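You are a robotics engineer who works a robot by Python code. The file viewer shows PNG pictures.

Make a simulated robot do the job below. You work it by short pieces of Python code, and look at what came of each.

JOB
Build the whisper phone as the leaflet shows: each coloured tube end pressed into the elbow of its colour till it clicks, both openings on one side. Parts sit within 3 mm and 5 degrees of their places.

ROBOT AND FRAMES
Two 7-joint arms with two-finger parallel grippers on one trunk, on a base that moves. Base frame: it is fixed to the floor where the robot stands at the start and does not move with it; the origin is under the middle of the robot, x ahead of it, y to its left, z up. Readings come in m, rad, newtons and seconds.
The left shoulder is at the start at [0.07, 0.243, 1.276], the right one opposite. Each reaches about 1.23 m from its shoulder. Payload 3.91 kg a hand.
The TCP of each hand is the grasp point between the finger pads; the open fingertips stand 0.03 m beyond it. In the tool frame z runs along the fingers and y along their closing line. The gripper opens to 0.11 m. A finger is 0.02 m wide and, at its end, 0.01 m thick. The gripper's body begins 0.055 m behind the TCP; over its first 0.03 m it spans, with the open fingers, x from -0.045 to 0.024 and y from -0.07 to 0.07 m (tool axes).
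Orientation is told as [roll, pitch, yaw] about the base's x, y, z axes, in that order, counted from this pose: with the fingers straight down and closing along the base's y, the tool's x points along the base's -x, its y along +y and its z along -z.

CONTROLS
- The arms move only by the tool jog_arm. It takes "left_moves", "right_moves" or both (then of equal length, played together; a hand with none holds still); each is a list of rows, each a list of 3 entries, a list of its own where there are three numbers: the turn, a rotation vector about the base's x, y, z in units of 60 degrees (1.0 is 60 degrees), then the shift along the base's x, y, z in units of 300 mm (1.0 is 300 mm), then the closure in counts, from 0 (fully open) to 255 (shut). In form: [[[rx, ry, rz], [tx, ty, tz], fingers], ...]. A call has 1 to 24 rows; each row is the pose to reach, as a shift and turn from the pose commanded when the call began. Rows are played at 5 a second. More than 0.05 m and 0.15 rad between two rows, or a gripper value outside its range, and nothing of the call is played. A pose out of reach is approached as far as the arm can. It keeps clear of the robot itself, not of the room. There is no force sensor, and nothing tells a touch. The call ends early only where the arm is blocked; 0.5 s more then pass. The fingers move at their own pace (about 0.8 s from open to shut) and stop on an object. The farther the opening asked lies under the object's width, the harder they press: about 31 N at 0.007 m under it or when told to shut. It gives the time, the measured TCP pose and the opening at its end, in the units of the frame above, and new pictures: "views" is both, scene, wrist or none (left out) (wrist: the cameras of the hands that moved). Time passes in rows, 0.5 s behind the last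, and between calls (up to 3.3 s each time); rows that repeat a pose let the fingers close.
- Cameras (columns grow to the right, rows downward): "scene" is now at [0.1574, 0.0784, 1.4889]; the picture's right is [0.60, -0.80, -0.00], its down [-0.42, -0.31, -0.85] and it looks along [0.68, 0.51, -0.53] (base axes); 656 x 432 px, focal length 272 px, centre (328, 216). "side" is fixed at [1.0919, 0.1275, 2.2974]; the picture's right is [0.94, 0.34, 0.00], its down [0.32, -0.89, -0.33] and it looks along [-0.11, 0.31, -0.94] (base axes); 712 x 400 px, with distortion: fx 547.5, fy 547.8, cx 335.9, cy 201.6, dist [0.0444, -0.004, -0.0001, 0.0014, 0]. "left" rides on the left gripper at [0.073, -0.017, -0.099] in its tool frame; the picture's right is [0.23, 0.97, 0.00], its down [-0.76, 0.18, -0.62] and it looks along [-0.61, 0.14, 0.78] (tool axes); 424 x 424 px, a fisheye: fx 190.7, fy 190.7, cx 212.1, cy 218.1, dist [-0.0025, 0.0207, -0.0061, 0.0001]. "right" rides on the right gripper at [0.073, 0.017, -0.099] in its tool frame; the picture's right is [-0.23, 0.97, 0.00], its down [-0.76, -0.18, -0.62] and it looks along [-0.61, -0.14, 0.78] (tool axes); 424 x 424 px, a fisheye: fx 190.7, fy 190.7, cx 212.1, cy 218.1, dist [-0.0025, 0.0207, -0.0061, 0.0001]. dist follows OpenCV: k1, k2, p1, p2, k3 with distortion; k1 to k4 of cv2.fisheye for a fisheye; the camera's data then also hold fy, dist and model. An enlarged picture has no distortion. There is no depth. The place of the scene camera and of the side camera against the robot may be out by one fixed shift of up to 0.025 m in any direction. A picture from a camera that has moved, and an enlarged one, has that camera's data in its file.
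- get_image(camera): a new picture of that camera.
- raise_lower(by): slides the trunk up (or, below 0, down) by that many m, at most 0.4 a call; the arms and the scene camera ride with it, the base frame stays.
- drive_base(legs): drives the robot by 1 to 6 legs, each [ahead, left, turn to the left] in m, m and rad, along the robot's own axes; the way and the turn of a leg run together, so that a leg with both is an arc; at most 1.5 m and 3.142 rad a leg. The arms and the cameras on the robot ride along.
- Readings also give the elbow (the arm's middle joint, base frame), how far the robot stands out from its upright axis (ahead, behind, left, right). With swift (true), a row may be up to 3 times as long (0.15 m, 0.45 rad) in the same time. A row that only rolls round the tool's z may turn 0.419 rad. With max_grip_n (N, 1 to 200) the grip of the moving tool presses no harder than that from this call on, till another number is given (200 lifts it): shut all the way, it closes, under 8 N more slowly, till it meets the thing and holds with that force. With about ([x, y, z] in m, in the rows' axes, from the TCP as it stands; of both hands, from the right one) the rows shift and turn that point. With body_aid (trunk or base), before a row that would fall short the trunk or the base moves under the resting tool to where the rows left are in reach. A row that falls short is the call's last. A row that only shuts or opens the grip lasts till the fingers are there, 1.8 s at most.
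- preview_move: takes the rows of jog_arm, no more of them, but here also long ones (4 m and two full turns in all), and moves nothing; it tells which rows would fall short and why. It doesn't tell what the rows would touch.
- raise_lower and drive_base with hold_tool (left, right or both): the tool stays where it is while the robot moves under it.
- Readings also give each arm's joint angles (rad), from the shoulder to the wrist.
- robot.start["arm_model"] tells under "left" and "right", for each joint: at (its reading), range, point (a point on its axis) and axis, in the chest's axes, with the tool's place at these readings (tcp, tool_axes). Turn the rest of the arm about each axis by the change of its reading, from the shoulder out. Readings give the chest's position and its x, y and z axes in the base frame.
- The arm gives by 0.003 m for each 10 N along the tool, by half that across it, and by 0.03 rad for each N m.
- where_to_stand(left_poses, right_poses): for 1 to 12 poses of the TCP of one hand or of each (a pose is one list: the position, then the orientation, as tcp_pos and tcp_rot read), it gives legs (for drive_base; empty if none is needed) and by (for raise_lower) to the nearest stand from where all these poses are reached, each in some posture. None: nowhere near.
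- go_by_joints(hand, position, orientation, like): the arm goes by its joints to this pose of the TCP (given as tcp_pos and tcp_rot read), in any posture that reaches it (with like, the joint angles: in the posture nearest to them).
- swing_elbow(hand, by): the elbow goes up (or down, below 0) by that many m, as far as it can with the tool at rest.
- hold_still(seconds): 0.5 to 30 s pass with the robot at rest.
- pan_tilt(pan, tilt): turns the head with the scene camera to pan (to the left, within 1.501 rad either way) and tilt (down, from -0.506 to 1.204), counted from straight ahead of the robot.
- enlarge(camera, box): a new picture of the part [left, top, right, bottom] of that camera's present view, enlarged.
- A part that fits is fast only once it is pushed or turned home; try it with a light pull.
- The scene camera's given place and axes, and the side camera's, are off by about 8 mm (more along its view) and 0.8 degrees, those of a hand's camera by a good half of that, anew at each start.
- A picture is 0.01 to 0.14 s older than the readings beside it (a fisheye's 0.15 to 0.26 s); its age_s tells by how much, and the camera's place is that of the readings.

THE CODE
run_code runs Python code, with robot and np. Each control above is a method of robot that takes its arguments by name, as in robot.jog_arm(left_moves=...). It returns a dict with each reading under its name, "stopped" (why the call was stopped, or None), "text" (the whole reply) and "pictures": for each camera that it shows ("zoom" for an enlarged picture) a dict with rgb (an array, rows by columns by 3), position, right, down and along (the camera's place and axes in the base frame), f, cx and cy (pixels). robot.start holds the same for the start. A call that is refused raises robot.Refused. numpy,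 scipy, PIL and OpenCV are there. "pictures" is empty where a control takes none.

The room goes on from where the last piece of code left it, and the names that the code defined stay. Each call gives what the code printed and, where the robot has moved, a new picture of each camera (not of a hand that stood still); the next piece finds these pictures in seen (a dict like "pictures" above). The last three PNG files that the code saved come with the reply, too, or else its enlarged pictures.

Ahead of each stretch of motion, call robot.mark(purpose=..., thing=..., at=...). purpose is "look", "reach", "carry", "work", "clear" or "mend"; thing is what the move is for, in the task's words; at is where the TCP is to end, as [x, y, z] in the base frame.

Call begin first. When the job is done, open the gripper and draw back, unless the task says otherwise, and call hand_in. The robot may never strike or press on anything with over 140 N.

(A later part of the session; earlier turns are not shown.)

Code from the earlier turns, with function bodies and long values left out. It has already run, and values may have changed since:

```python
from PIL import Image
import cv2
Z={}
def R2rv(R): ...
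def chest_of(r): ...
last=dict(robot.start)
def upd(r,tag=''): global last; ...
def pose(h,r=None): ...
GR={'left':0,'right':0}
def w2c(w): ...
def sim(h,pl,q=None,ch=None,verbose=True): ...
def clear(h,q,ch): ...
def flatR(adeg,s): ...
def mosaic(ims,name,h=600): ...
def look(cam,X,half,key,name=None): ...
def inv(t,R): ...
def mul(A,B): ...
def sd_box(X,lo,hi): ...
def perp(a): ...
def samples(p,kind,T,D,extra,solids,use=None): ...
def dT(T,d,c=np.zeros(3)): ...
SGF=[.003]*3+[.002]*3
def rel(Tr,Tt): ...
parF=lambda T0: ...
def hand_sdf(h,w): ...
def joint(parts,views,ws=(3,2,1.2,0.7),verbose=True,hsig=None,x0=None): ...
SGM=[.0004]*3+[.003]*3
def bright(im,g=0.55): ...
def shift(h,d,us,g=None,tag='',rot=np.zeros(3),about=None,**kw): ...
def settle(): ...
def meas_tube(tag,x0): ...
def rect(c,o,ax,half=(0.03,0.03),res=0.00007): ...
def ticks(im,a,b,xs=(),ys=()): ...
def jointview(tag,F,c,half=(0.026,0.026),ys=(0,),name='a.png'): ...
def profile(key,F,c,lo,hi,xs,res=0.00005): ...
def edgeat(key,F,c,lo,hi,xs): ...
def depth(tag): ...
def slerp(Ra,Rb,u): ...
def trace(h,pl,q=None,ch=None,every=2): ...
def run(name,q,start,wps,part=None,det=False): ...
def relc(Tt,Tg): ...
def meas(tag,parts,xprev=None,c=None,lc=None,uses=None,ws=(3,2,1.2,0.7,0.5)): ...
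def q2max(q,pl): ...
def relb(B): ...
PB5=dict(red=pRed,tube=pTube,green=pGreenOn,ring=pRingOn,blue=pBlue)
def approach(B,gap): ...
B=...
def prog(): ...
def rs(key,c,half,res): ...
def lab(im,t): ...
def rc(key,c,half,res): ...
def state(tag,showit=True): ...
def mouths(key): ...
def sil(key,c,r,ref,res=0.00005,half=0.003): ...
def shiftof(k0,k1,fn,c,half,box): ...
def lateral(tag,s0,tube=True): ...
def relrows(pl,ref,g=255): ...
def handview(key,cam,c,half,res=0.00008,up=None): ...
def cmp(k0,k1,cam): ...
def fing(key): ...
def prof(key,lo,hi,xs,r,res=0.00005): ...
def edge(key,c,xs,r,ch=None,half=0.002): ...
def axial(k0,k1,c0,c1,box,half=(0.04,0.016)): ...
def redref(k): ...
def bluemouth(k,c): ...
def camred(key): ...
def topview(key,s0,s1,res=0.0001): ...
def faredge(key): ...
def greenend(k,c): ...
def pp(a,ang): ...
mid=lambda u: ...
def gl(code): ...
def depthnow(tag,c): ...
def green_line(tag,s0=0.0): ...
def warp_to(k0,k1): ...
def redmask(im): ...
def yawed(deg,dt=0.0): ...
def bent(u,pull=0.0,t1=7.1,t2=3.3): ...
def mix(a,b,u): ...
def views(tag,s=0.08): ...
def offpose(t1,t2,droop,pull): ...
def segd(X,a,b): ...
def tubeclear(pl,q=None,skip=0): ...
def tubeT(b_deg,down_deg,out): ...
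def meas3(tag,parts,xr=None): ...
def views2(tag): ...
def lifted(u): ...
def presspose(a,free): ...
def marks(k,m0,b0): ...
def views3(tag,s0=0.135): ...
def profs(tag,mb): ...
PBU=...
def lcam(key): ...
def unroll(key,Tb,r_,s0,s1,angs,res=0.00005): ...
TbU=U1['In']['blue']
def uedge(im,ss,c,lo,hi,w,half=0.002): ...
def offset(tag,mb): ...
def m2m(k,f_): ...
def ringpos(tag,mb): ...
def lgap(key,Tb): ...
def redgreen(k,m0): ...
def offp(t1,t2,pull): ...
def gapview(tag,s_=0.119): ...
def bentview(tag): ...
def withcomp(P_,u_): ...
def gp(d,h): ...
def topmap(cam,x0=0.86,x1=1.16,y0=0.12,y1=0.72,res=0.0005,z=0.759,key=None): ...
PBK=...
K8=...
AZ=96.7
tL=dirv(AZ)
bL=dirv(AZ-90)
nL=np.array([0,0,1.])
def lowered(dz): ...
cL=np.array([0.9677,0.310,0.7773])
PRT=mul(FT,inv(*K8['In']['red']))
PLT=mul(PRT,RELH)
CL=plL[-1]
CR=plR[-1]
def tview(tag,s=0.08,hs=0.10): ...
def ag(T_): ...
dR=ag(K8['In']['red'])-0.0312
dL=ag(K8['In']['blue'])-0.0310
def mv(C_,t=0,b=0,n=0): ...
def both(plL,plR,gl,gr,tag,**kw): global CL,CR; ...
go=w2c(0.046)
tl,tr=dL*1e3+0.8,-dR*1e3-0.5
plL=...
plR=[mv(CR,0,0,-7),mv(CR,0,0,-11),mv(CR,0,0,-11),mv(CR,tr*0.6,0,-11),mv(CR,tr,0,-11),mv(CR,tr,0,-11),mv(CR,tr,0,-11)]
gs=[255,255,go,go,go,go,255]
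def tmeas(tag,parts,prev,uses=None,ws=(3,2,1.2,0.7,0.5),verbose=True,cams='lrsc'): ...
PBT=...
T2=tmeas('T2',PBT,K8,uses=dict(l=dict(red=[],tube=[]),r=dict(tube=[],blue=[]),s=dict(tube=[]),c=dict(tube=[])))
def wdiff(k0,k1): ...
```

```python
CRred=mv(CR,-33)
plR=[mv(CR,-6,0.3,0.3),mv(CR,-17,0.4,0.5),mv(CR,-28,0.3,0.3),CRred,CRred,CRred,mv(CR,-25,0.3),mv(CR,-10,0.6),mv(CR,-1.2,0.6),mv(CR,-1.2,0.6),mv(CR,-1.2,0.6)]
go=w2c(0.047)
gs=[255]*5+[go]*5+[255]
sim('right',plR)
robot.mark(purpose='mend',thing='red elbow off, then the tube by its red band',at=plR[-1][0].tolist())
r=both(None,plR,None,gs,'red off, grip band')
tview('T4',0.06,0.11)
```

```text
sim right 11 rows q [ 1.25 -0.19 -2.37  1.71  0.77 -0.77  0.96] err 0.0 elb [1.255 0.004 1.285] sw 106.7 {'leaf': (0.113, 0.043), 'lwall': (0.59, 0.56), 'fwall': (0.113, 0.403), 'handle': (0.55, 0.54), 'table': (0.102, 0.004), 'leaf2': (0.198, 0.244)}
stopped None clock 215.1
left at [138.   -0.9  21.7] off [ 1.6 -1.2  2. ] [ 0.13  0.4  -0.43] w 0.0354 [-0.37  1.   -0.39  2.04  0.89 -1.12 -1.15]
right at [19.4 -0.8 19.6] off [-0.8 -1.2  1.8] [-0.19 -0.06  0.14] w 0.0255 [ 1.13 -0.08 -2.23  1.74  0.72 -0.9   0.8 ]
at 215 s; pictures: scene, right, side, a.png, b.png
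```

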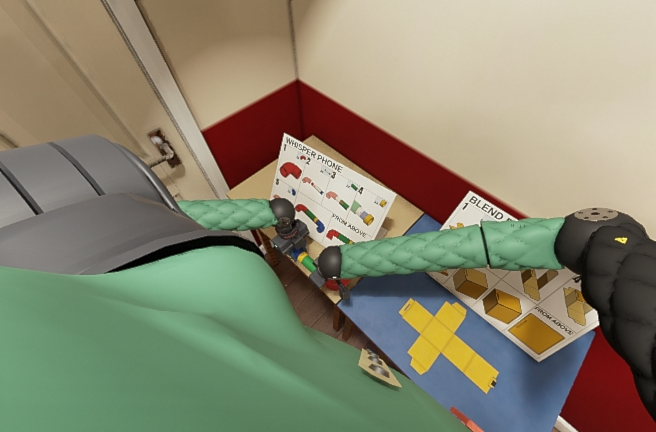

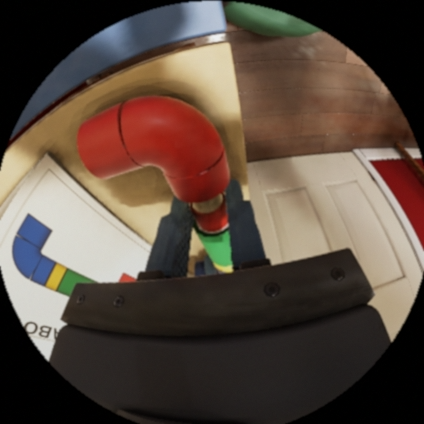

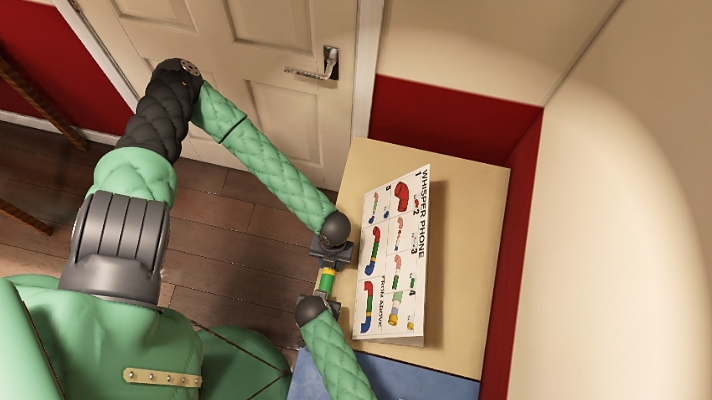

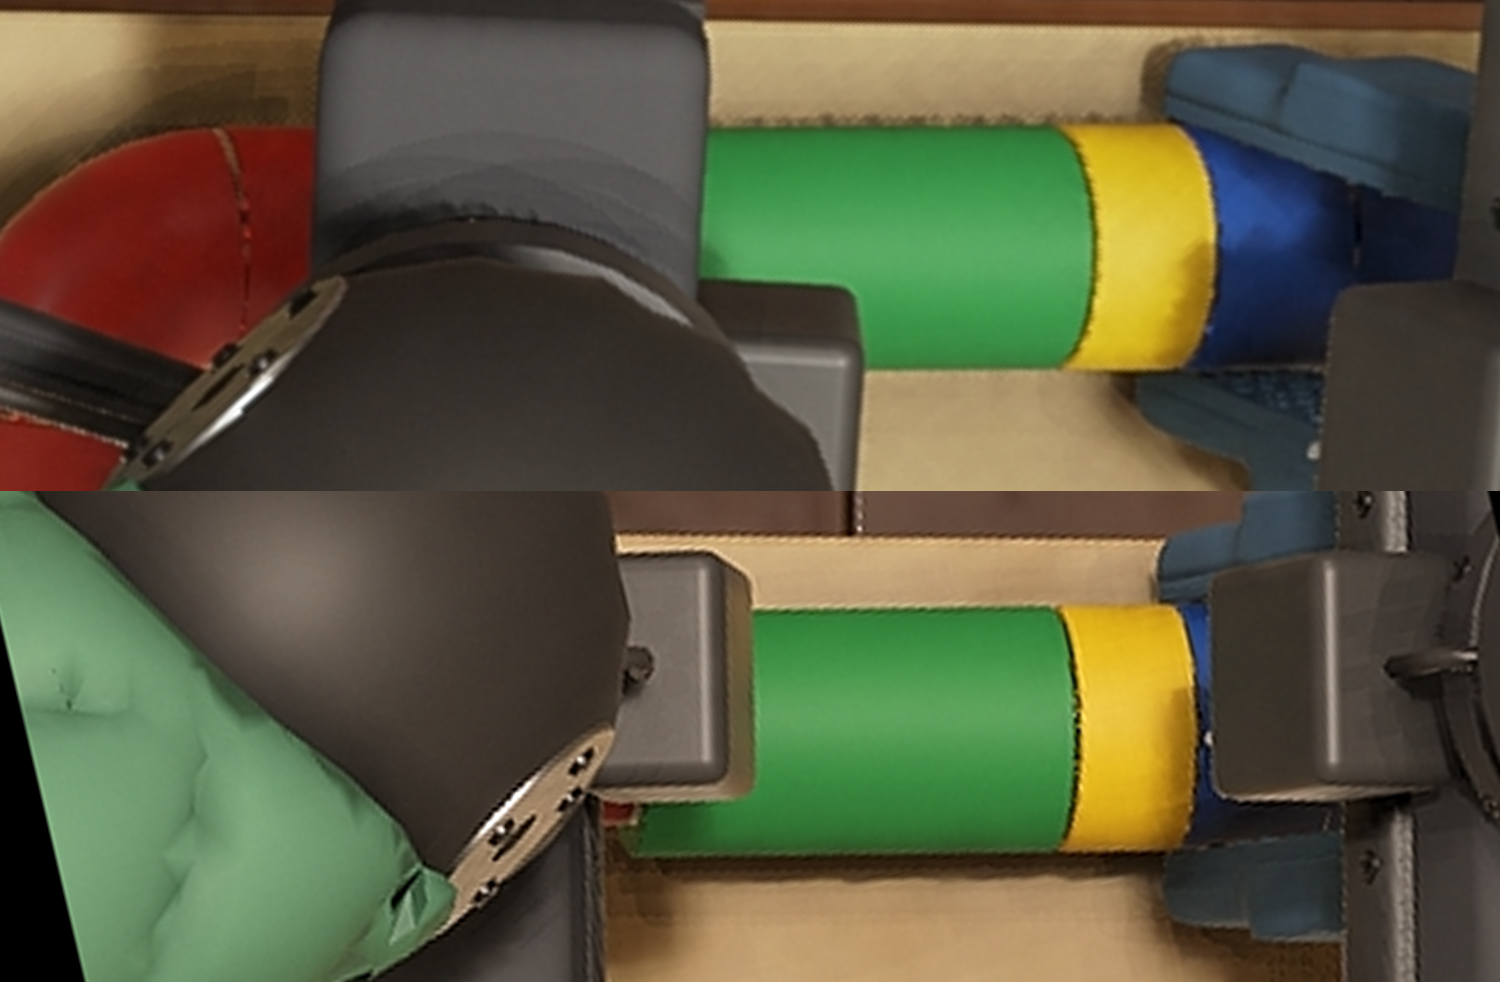

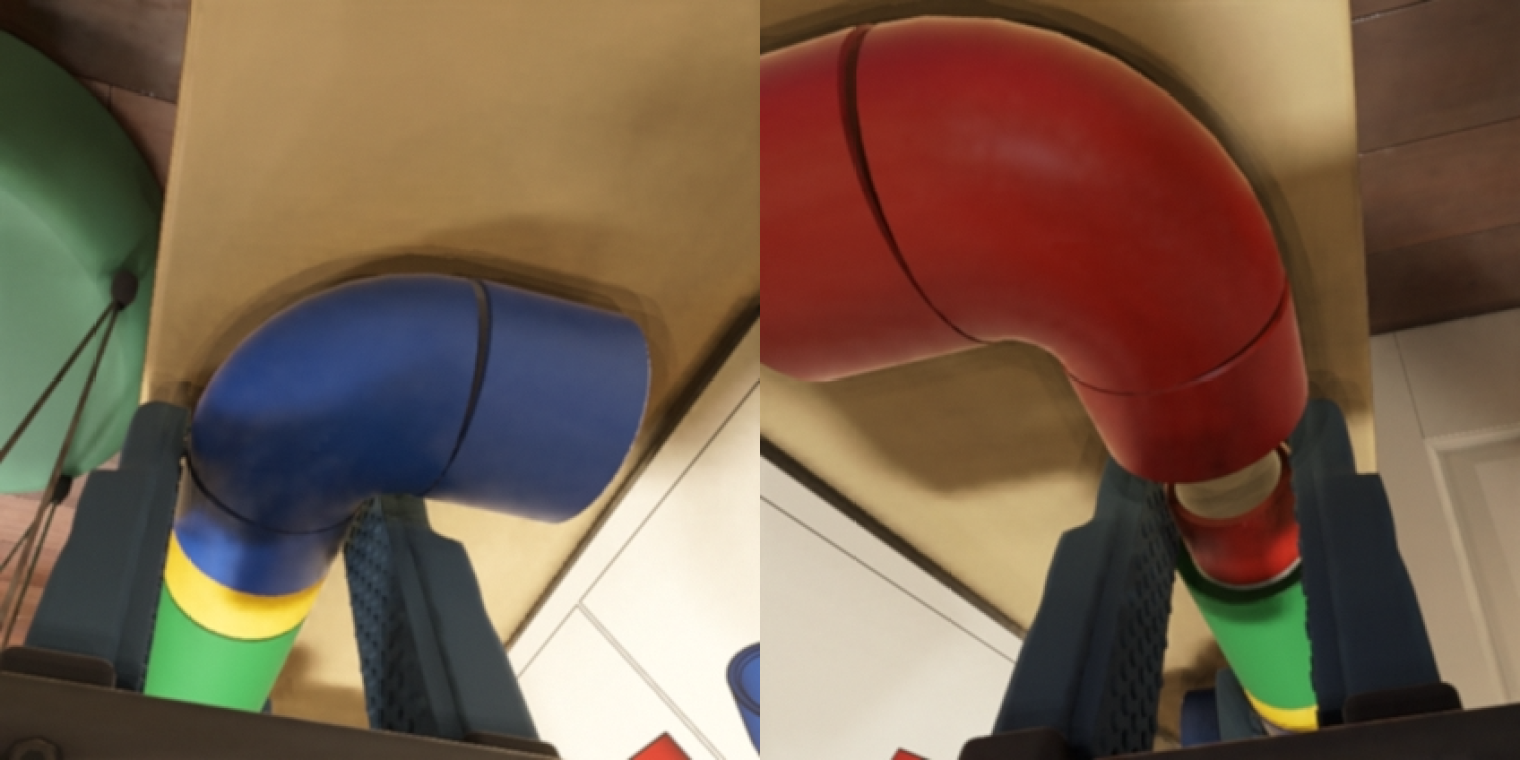

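```python
ch=chest_of(last);print(clear('right',np.array(last['right_joint angles']),ch))
CL0=CL;sep0=(pose('left')[0]-pose('right')[0])@tL*1e3;tl0=pose('left')[0]@tL*1e3;tr0=pose('right')[0]@tL*1e3
robot.mark(purpose='mend',thing='blue elbow, pulled off the tube',at=mv(CL,35)[0].tolist())
for a_ in (4,7,10,14):
    r=both([mv(CL0,a_)],None,255,None,'pull blue off %d'%a_)
    sep=(pose('left')[0]-pose('right')[0])@tL*1e3-sep0
    print('cmd',a_,'opened by %.1f'%sep,'right dragged %.1f'%(pose('right')[0]@tL*1e3-tr0))
    if sep>0.6*a_+0.5: break
tview('T5',0.07,0.11)
mosaic(wdiff('rT4','rT5')+wdiff('lT4','lT5'),'c.png',480)
```

```text
{'leaf': (0.122, 0.051), 'lwall': (0.595, 0.565), 'fwall': (0.128, 0.408), 'handle': (0.553, 0.543), 'table': (0.108, 0.01), 'leaf2': (0.158, 0.264)}
stopped None clock 215.6
left at [139.8  -1.3  20.7] off [-0.7 -1.6  1. ] [ 0.12  0.29 -0.43] w 0.0354 [-0.37  1.   -0.39  2.04  0.9  -1.12 -1.15]
right at [20.1 -0.9 20.7] off [-0.1 -1.2  2.9] [-0.19  0.06  0.14] w 0.0255 [ 1.13 -0.08 -2.23  1.73  0.72 -0.9   0.8 ]
cmd 4 opened by 1.1 right dragged 0.7
stopped None clock 216.2
left at [144.3  -1.4  21.6] off [ 0.9 -1.6  1.9] [ 0.13  0.35 -0.26] w 0.0354 [-0.37  1.01 -0.38  2.04  0.9  -1.11 -1.15]
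right at [19.6 -0.3 19.3] off [-0.6 -0.7  1.5] [0.03 0.06 0.03] w 0.0255 [ 1.13 -0.08 -2.23  1.74  0.72 -0.9   0.81]
cmd 7 opened by 6.2 right dragged 0.1
at 216 s; pictures: scene, left, side, a.png, b.png, c.png
```

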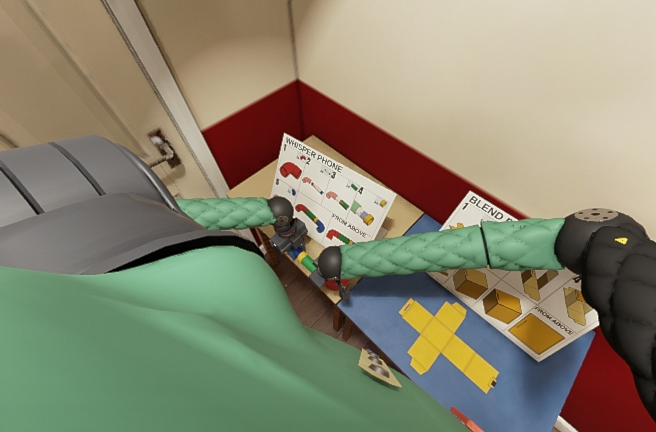

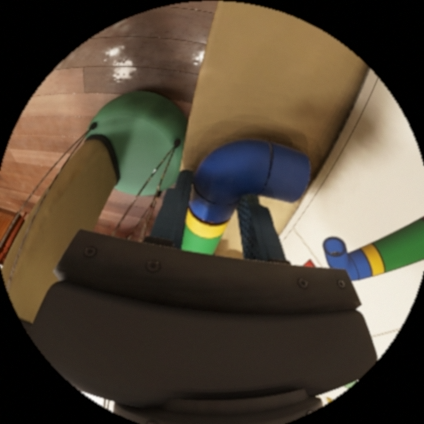

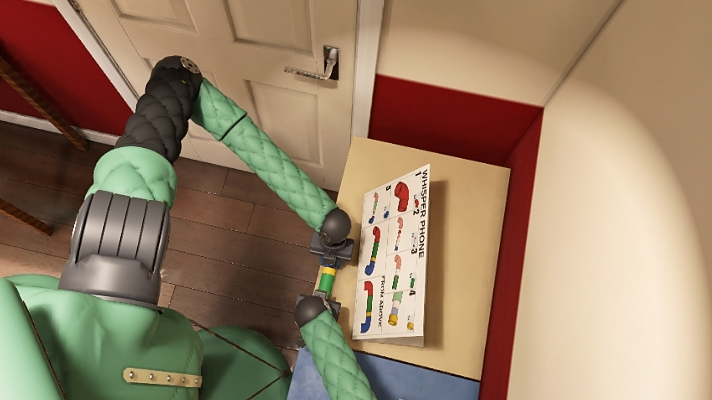

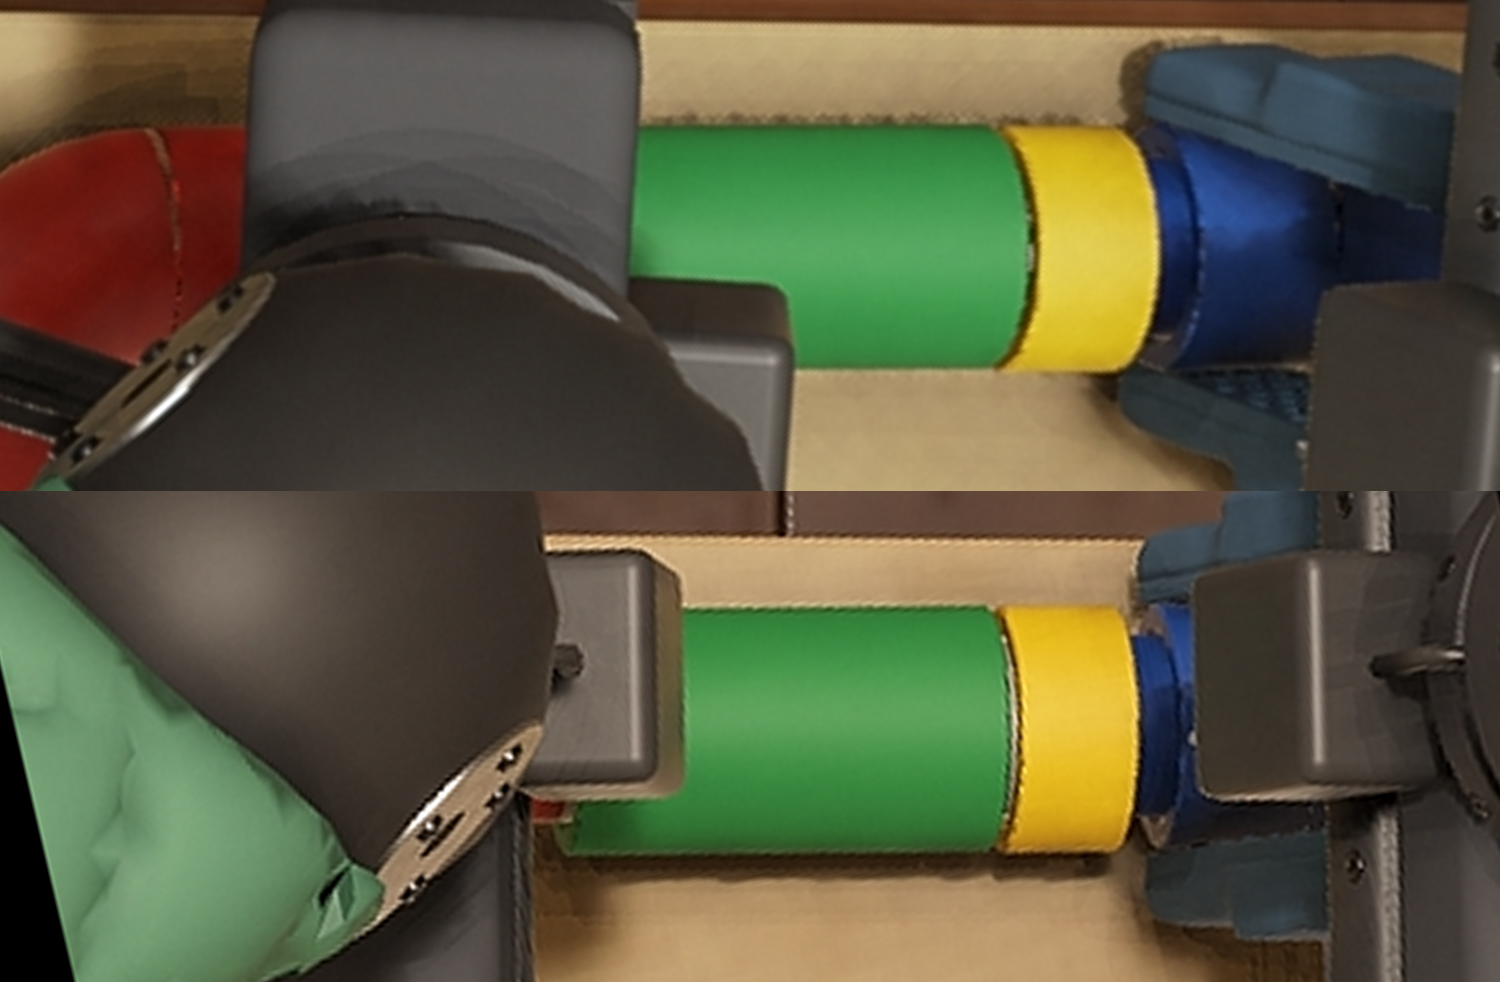

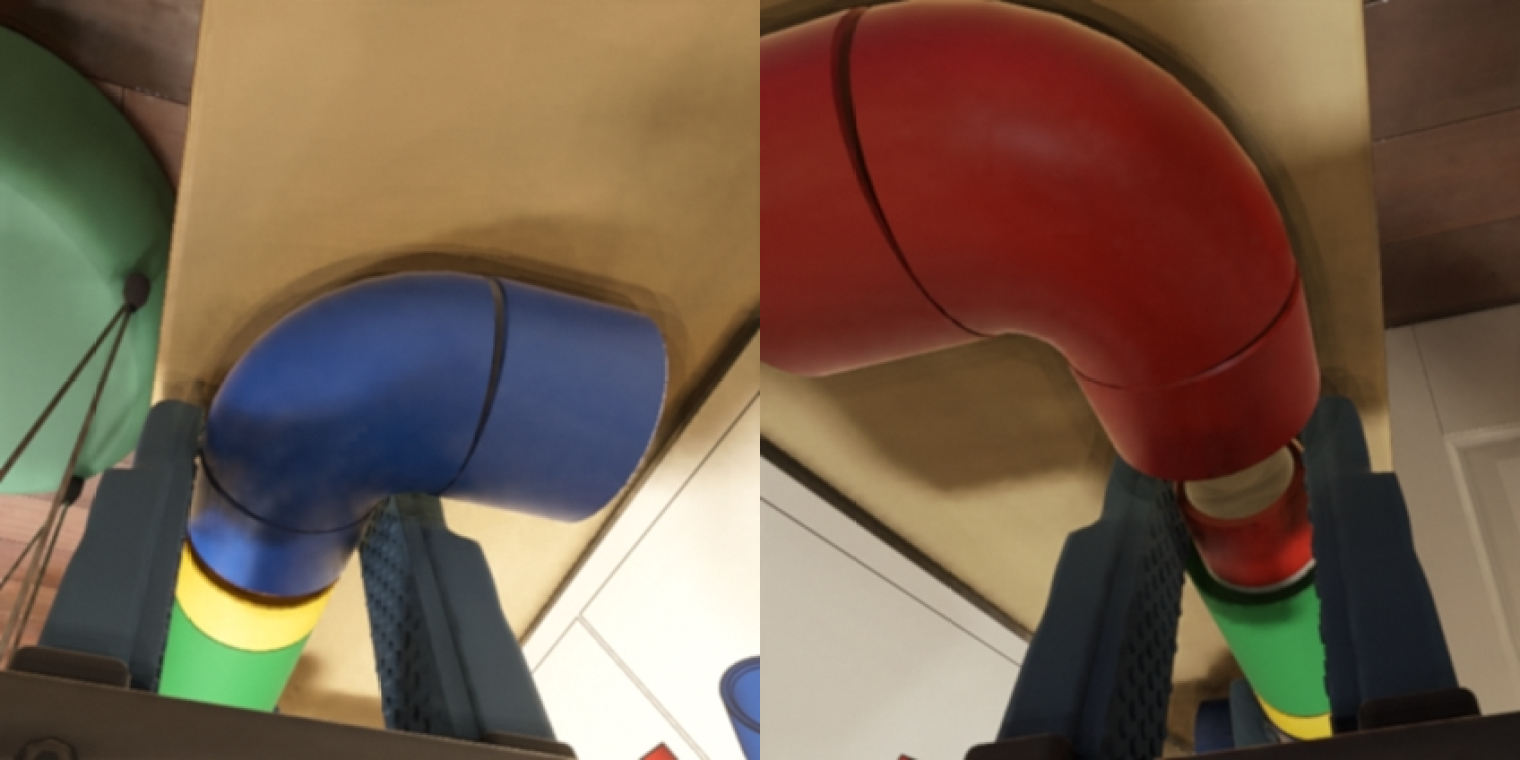

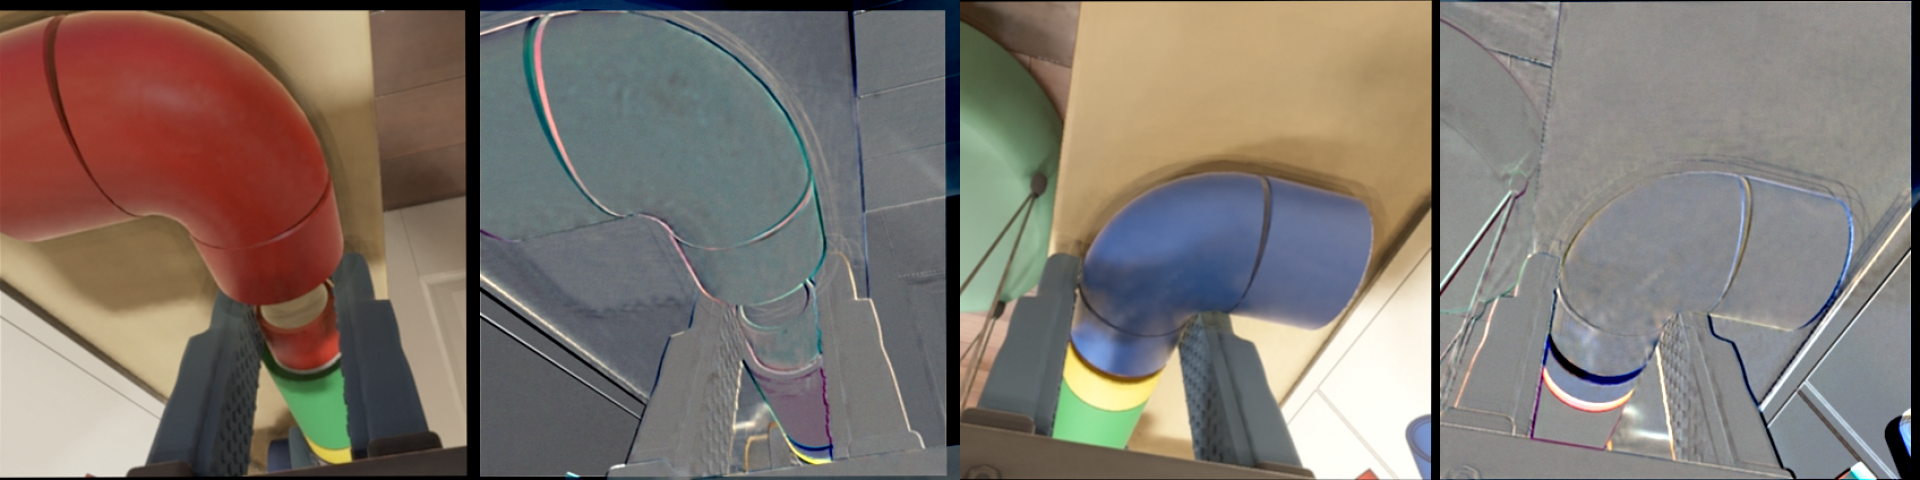

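```python
CLblue=mv(CL0,37);go=w2c(0.047)
plL=[mv(CL0,15,0,0.3),mv(CL0,26,0,0.4),mv(CL0,34,0,0.2),CLblue,CLblue,CLblue,mv(CL0,29,0.3),mv(CL0,13,0.6),mv(CL0,3.5,0.6),mv(CL0,3.5,0.6),mv(CL0,3.5,0.6)]
gl_=[255]*5+[go]*5+[255]
CRb=CR;tgt=mv(CRred,-1.5,0.3)
plR2=[CRb,mix(CRb,tgt,0.25),mix(CRb,tgt,0.7),tgt,tgt,tgt]
plR=[CRb]*len(plL)+plR2;gr_=[255]*len(plL)+[go]*5+[255]
gl_+=[255]*len(plR2);plL+=[plL[-1]]*len(plR2)
sim('left',plL);sim('right',plR)
robot.mark(purpose='mend',thing='tube by its blue band, and the red elbow',at=plL[-1][0].tolist())
r=both(plL,plR,gl_,gr_,'hand over tube')
ch=chest_of(last);print(clear('right',np.array(last['right_joint angles']),ch))
tview('T6',0.08,0.12)
```

```text
sim left 17 rows q [-0.35  0.99 -0.39  2.02  0.92 -1.12 -1.17] err 0.0 elb [0.507 0.636 1.177] sw 84.5 {'leaf': (0.09, 0.025), 'lwall': (0.142, 0.302), 'fwall': (0.414, 0.402), 'handle': (0.194, 0.296), 'table': (0.105, 0.006), 'leaf2': (0.404, 0.358)}
sim right 17 rows q [ 1.13 -0.03 -2.24  1.77  0.7  -0.89  0.81] err 0.0 elb [ 1.264 -0.079  1.226] sw 94.2 {'leaf': (0.113, 0.043), 'lwall': (0.59, 0.56), 'fwall': (0.122, 0.403), 'handle': (0.55, 0.54), 'table': (0.102, 0.004), 'leaf2': (0.155, 0.243)}
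stopped None clock 222.0
left at [140.4   0.1  19.6] off [ 0.5 -0.8 -0.1] [ 0.07  0.23 -0.24] w 0.0254 [-0.37  1.   -0.39  2.04  0.9  -1.12 -1.15]
right at [-13.3   0.4  18.2] off [-0.2  0.4  0.4] [ 0.31  0.17 -0.12] w 0.0349 [ 1.13 -0.02 -2.24  1.79  0.68 -0.9   0.83]
{'leaf': (0.124, 0.054), 'lwall': (0.628, 0.597), 'fwall': (0.122, 0.408), 'handle': (0.585, 0.574), 'table': (0.106, 0.009), 'leaf2': (0.154, 0.247)}
at 222 s; pictures: scene, right, left, side, a.png, b.png
```

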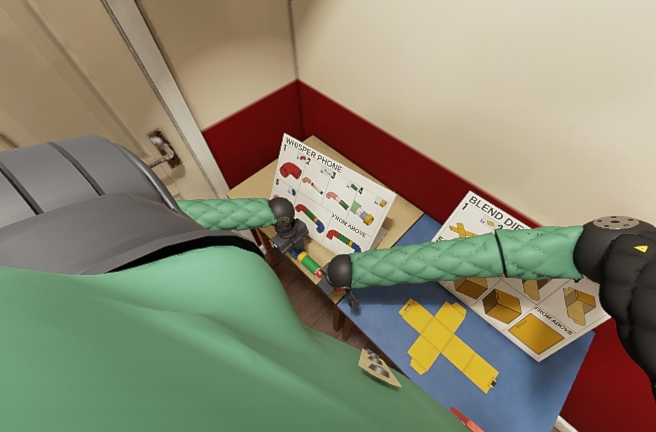

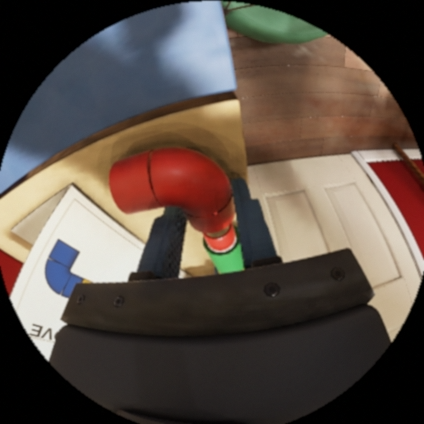

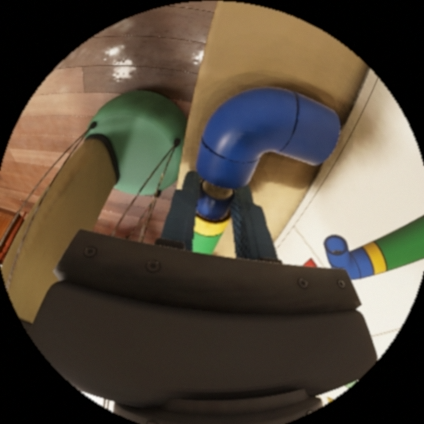

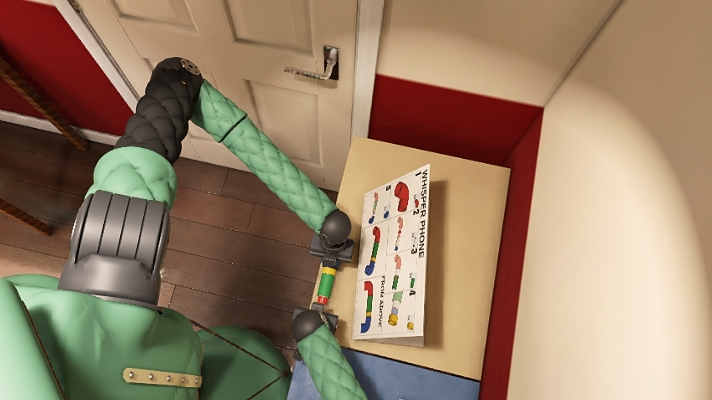

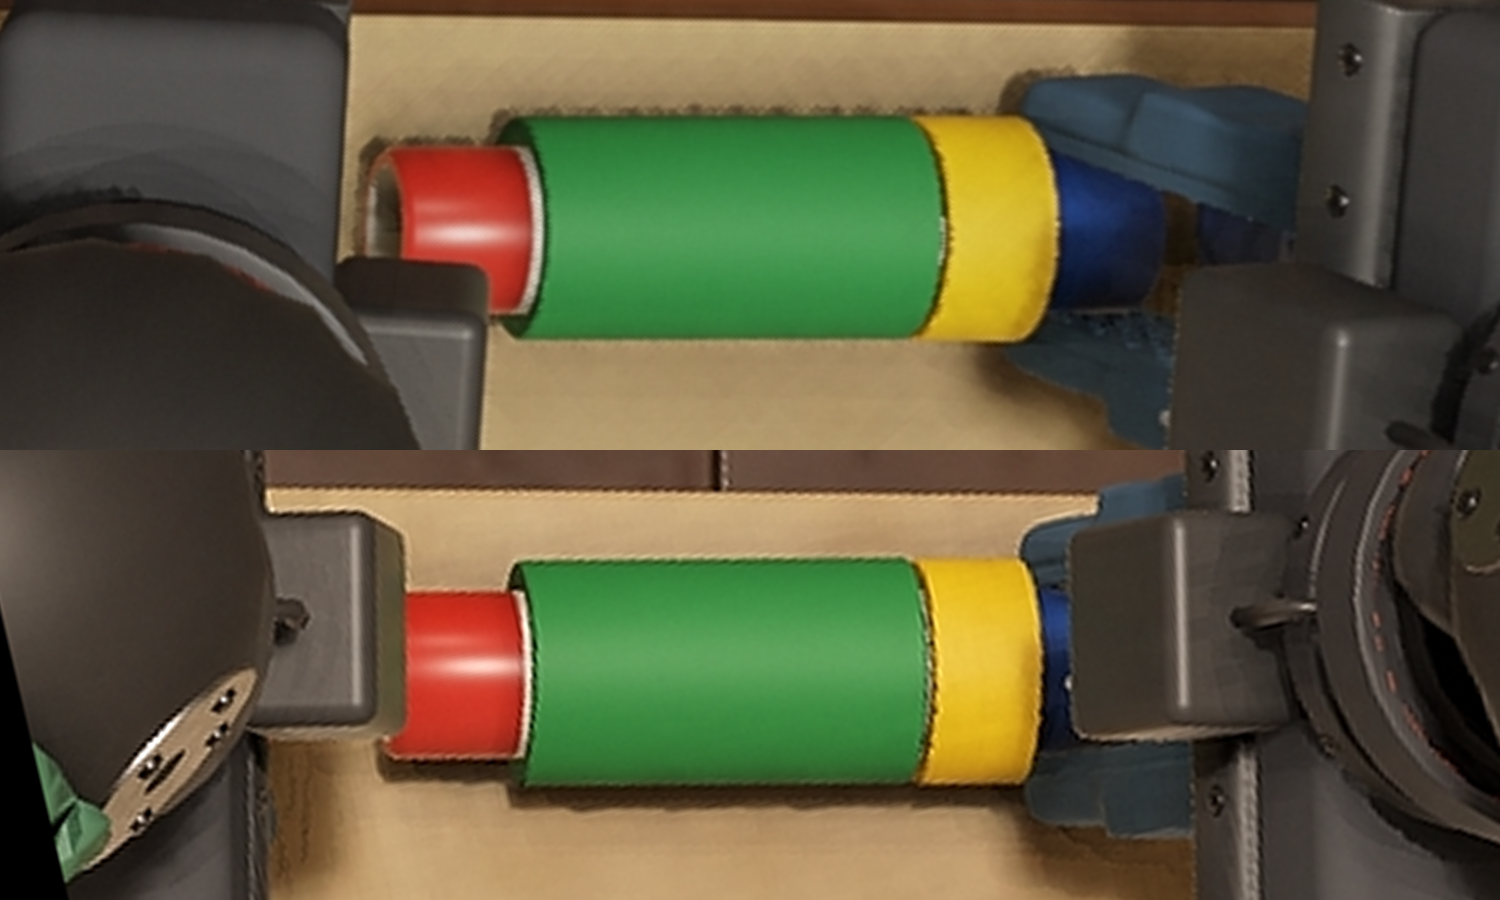

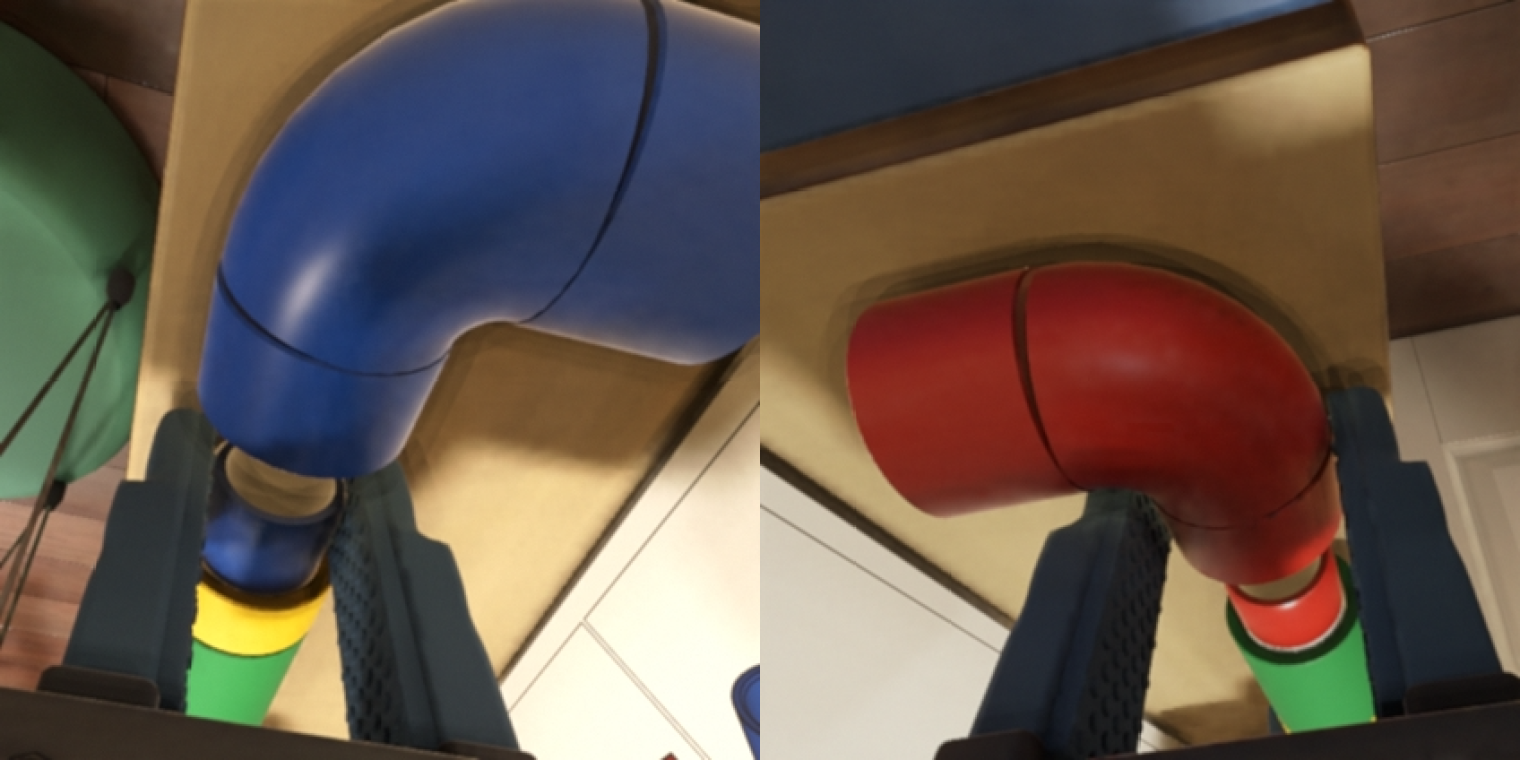

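```python
print(PB5['tube'].keys(),PB5['tube'].get('extra'),PB5['tube'].get('use'))
Tt=T2['T']['tube'];Tt=(Tt[0]+tL*-0.0003,Tt[1])
Tb_=T2['T']['blue'];Tb_=(Tb_[0]+tL*0.037-nL*0.0005,flatR(AZ-180+1,1))
PB6=dict(red=dict(PBT['red'],T=T2['In']['red'],sig=[.0015,.0005,.001,.015,.015,.015]),
  tube=dict(kind='tube',hand='left',T=mul(inv(*pose('left')),Tt),sig=[.001,.001,.0015,.015,.015,.0001],c=np.array([0,0,0.06]),extra=PB5['tube'].get('extra',())),
  green=dict(PBU['green'],T=(np.array([0,0.0,0.0212]),np.eye(3)),sig=[.0003,.0003,.0008,.003,.003,.0001]),ring=dict(PBU['ring'],T=(np.array([0,0.0,0.0838]),np.eye(3)),sig=[.0003,.0003,.0008,.006,.006,.0001]),
  blue=dict(kind='elbow',hand=None,T=Tb_,sig=[.0015,.0015,.001,.003,.003,.02],c=np.array([0.032,0,0])))
T6=tmeas('T6',PB6,T2,uses=dict(l=dict(red=[]),r=dict(blue=[],ring=[])))
print(rel(T6['T']['red'],T6['T']['tube']));print(ag(T6['In']['red']))
```

```text
dict_keys(['kind', 'T', 'on', 'sig']) None None
lT6 tube {-1: (10, 0.14), 1: (21, 0.51), 3: (21, 0.16)}
lT6 green {-1: (16, 0.03), 1: (3, 0.13)}
lT6 ring {-1: (5, 0.36), 0: (16, 0.22), 1: (14, 0.17)}
lT6 blue {-1: (68, 0.16), 0: (27, 0.13), 1: (7, 0.11)}
rT6 red {-1: (75, 0.17), 0: (23, 0.08), 1: (28, 0.11)}
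rT6 tube {-1: (18, 0.28), 0: (26, 0.21), 2: (30, 1.01)}
rT6 green {-1: (28, 0.07), 0: (29, 0.11), 1: (1, 0.37)}
sT6 tube {-1: (17, 0.08)}
sT6 green {-1: (62, 0.04), 0: (33, 0.53), 1: (25, 0.97)}
sT6 ring {-1: (16, 0.13), 0: (25, 0.13), 1: (6, 0.09)}
cT6 red {-1: (2, 0.37)}
cT6 tube {-1: (16, 0.44), 0: (29, 0.47), 1: (4, 0.13)}
cT6 green {-1: (62, 0.1), 0: (39, 0.27), 1: (30, 0.93)}
cT6 ring {-1: (16, 0.3), 0: (28, 0.3), 1: (30, 0.13)}
  d red [ 0.42  0.01 -0.6 ] [-0.32  0.31  0.32]
  d tube [-0.6   1.04  2.65] [0.33 0.26 0.  ]
  d green [-0.17  0.07 -0.92] [0.13 0.09 0.  ]
  d ring [ 0.26 -0.71 -0.66] [ 0.13  0.2  -0.  ]
  d blue [ 0.37  0.13 -0.78] [ 0.02 -0.06 -0.45]
  d lT6 [-0.05  0.52  0.09] [-0.05 -0.03  0.03]
  d rT6 [ 0.04 -0.03  0.11] [0.06 0.02 0.  ]
  d sT6 [ 0.37 -1.71  3.38] [0.08 0.02 0.03]
  d cT6 [-0.56 -2.82  4.23] [ 0.05 -0.01 -0.06]
  d right hand [-2.72  0.41  0.41] [0.   0.06 0.01]
red mouth [4.33 0.06 0.35] axis b,n [-0.05  1.32] roll -0.04
tube start [24.9   0.07 -1.21] axis b,n [-0.62  0.8 ] 
green start [45.18 -0.32 -1.  ] axis b,n [-0.53  0.93] 
ring start [108.02  -0.57   0.67] axis b,n [-0.43  0.93] 
blue mouth [158.    -0.4   -0.28] axis b,n [-0.55 -0.06] roll 0.02
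gap 20.53  b 0.03  z(-n) 2.04 mm; tilt b -0.57 z 0.52 deg
0.032429951919081004
at 222 s; pictures: a.png, b.png
```

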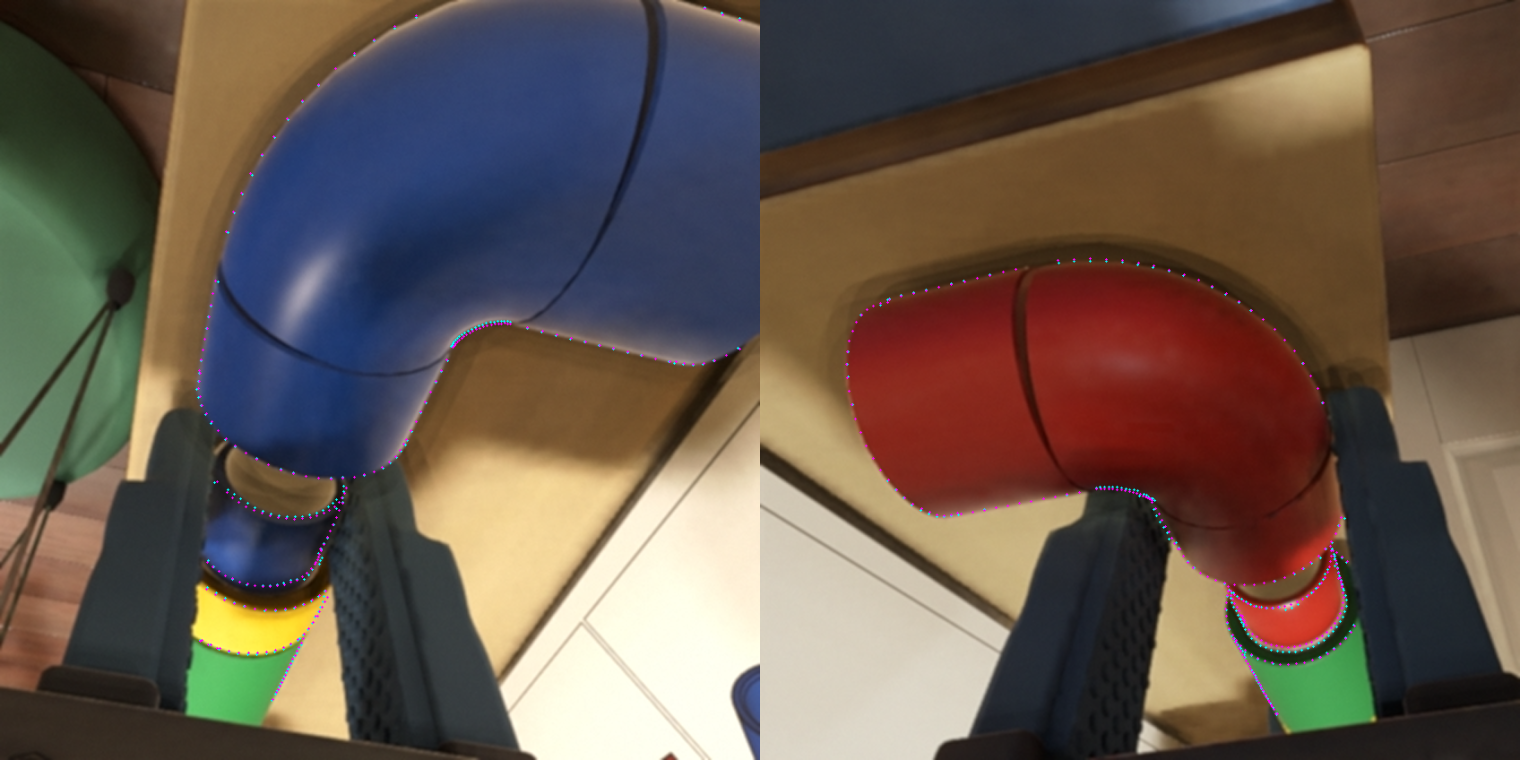

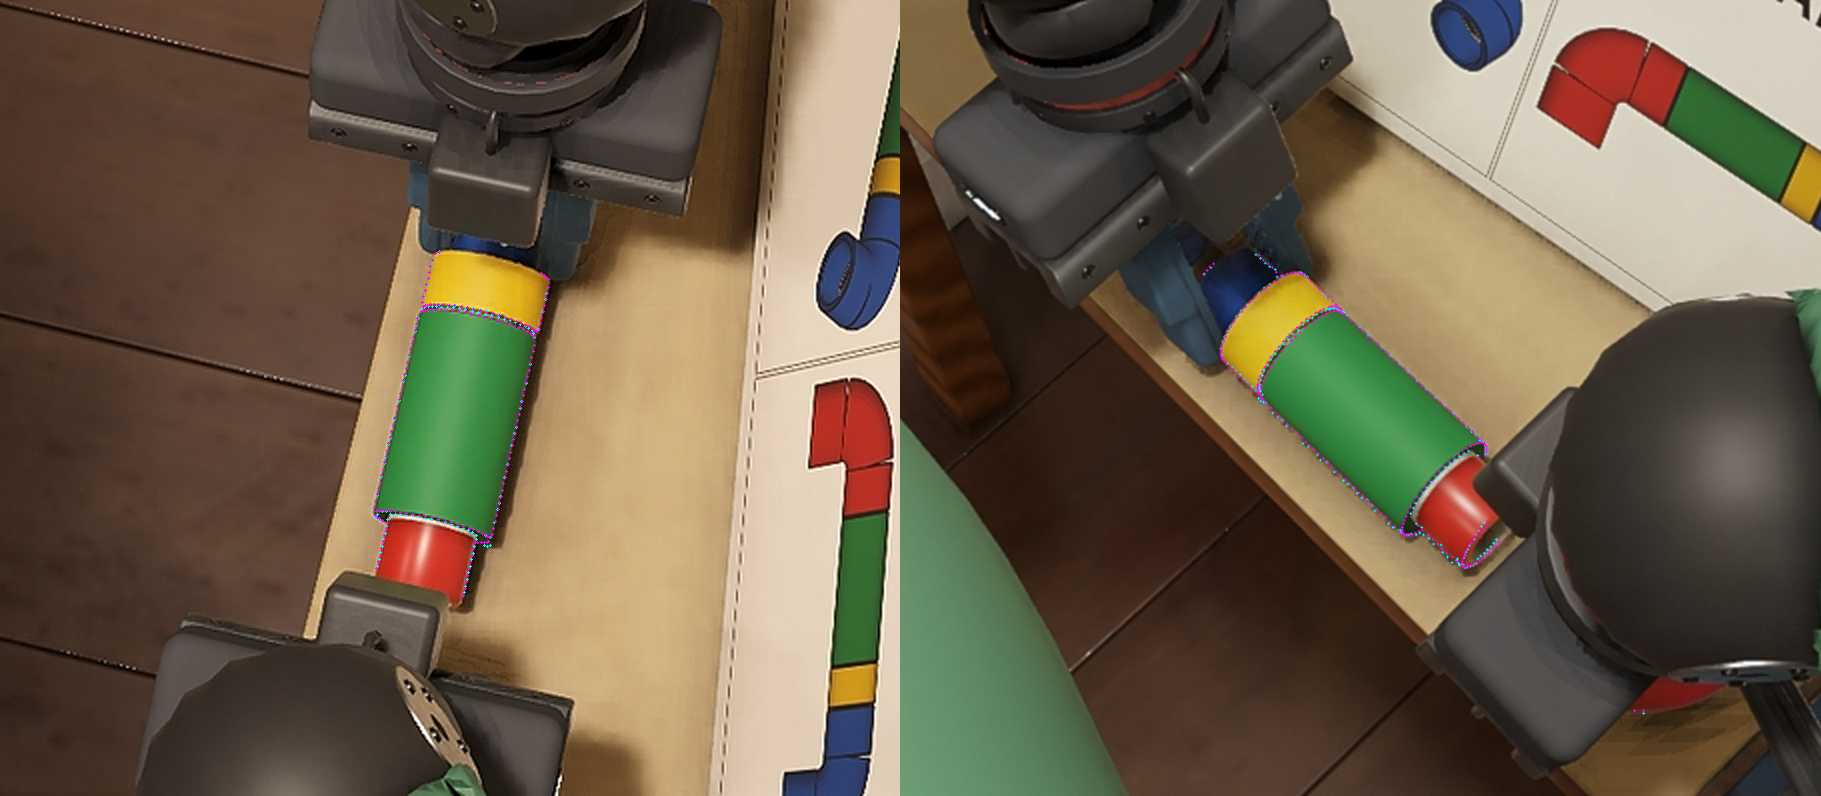

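```python
CR0=CR
robot.mark(purpose='work',thing='red elbow onto the red tube end',at=mv(CR,39)[0].tolist())
r=both(None,[mv(CR,5),mv(CR,12),mv(CR,15.5)],None,255,'red near')
tview('T7',0.08,0.12)
look('right',cL+tL*0.03+nL*0.008,0.03,'rT7z');Image.fromarray(bright(Z['rT7z']['rgb'],0.7)).save('c.png')
```

```text
stopped None clock 222.9
left at [140.4   0.1  19.5] off [ 0.5 -0.8 -0.2] [ 0.07  0.23 -0.24] w 0.0254 [-0.37  1.   -0.39  2.04  0.9  -1.12 -1.15]
right at [ 0.7 -0.  18.3] off [-1.7 -0.1  0.5] [ 0.31  0.17 -0.12] w 0.0349 [ 1.12 -0.04 -2.23  1.76  0.7  -0.9   0.81]
at 223 s; pictures: scene, right, side, a.png, b.png, c.png
```

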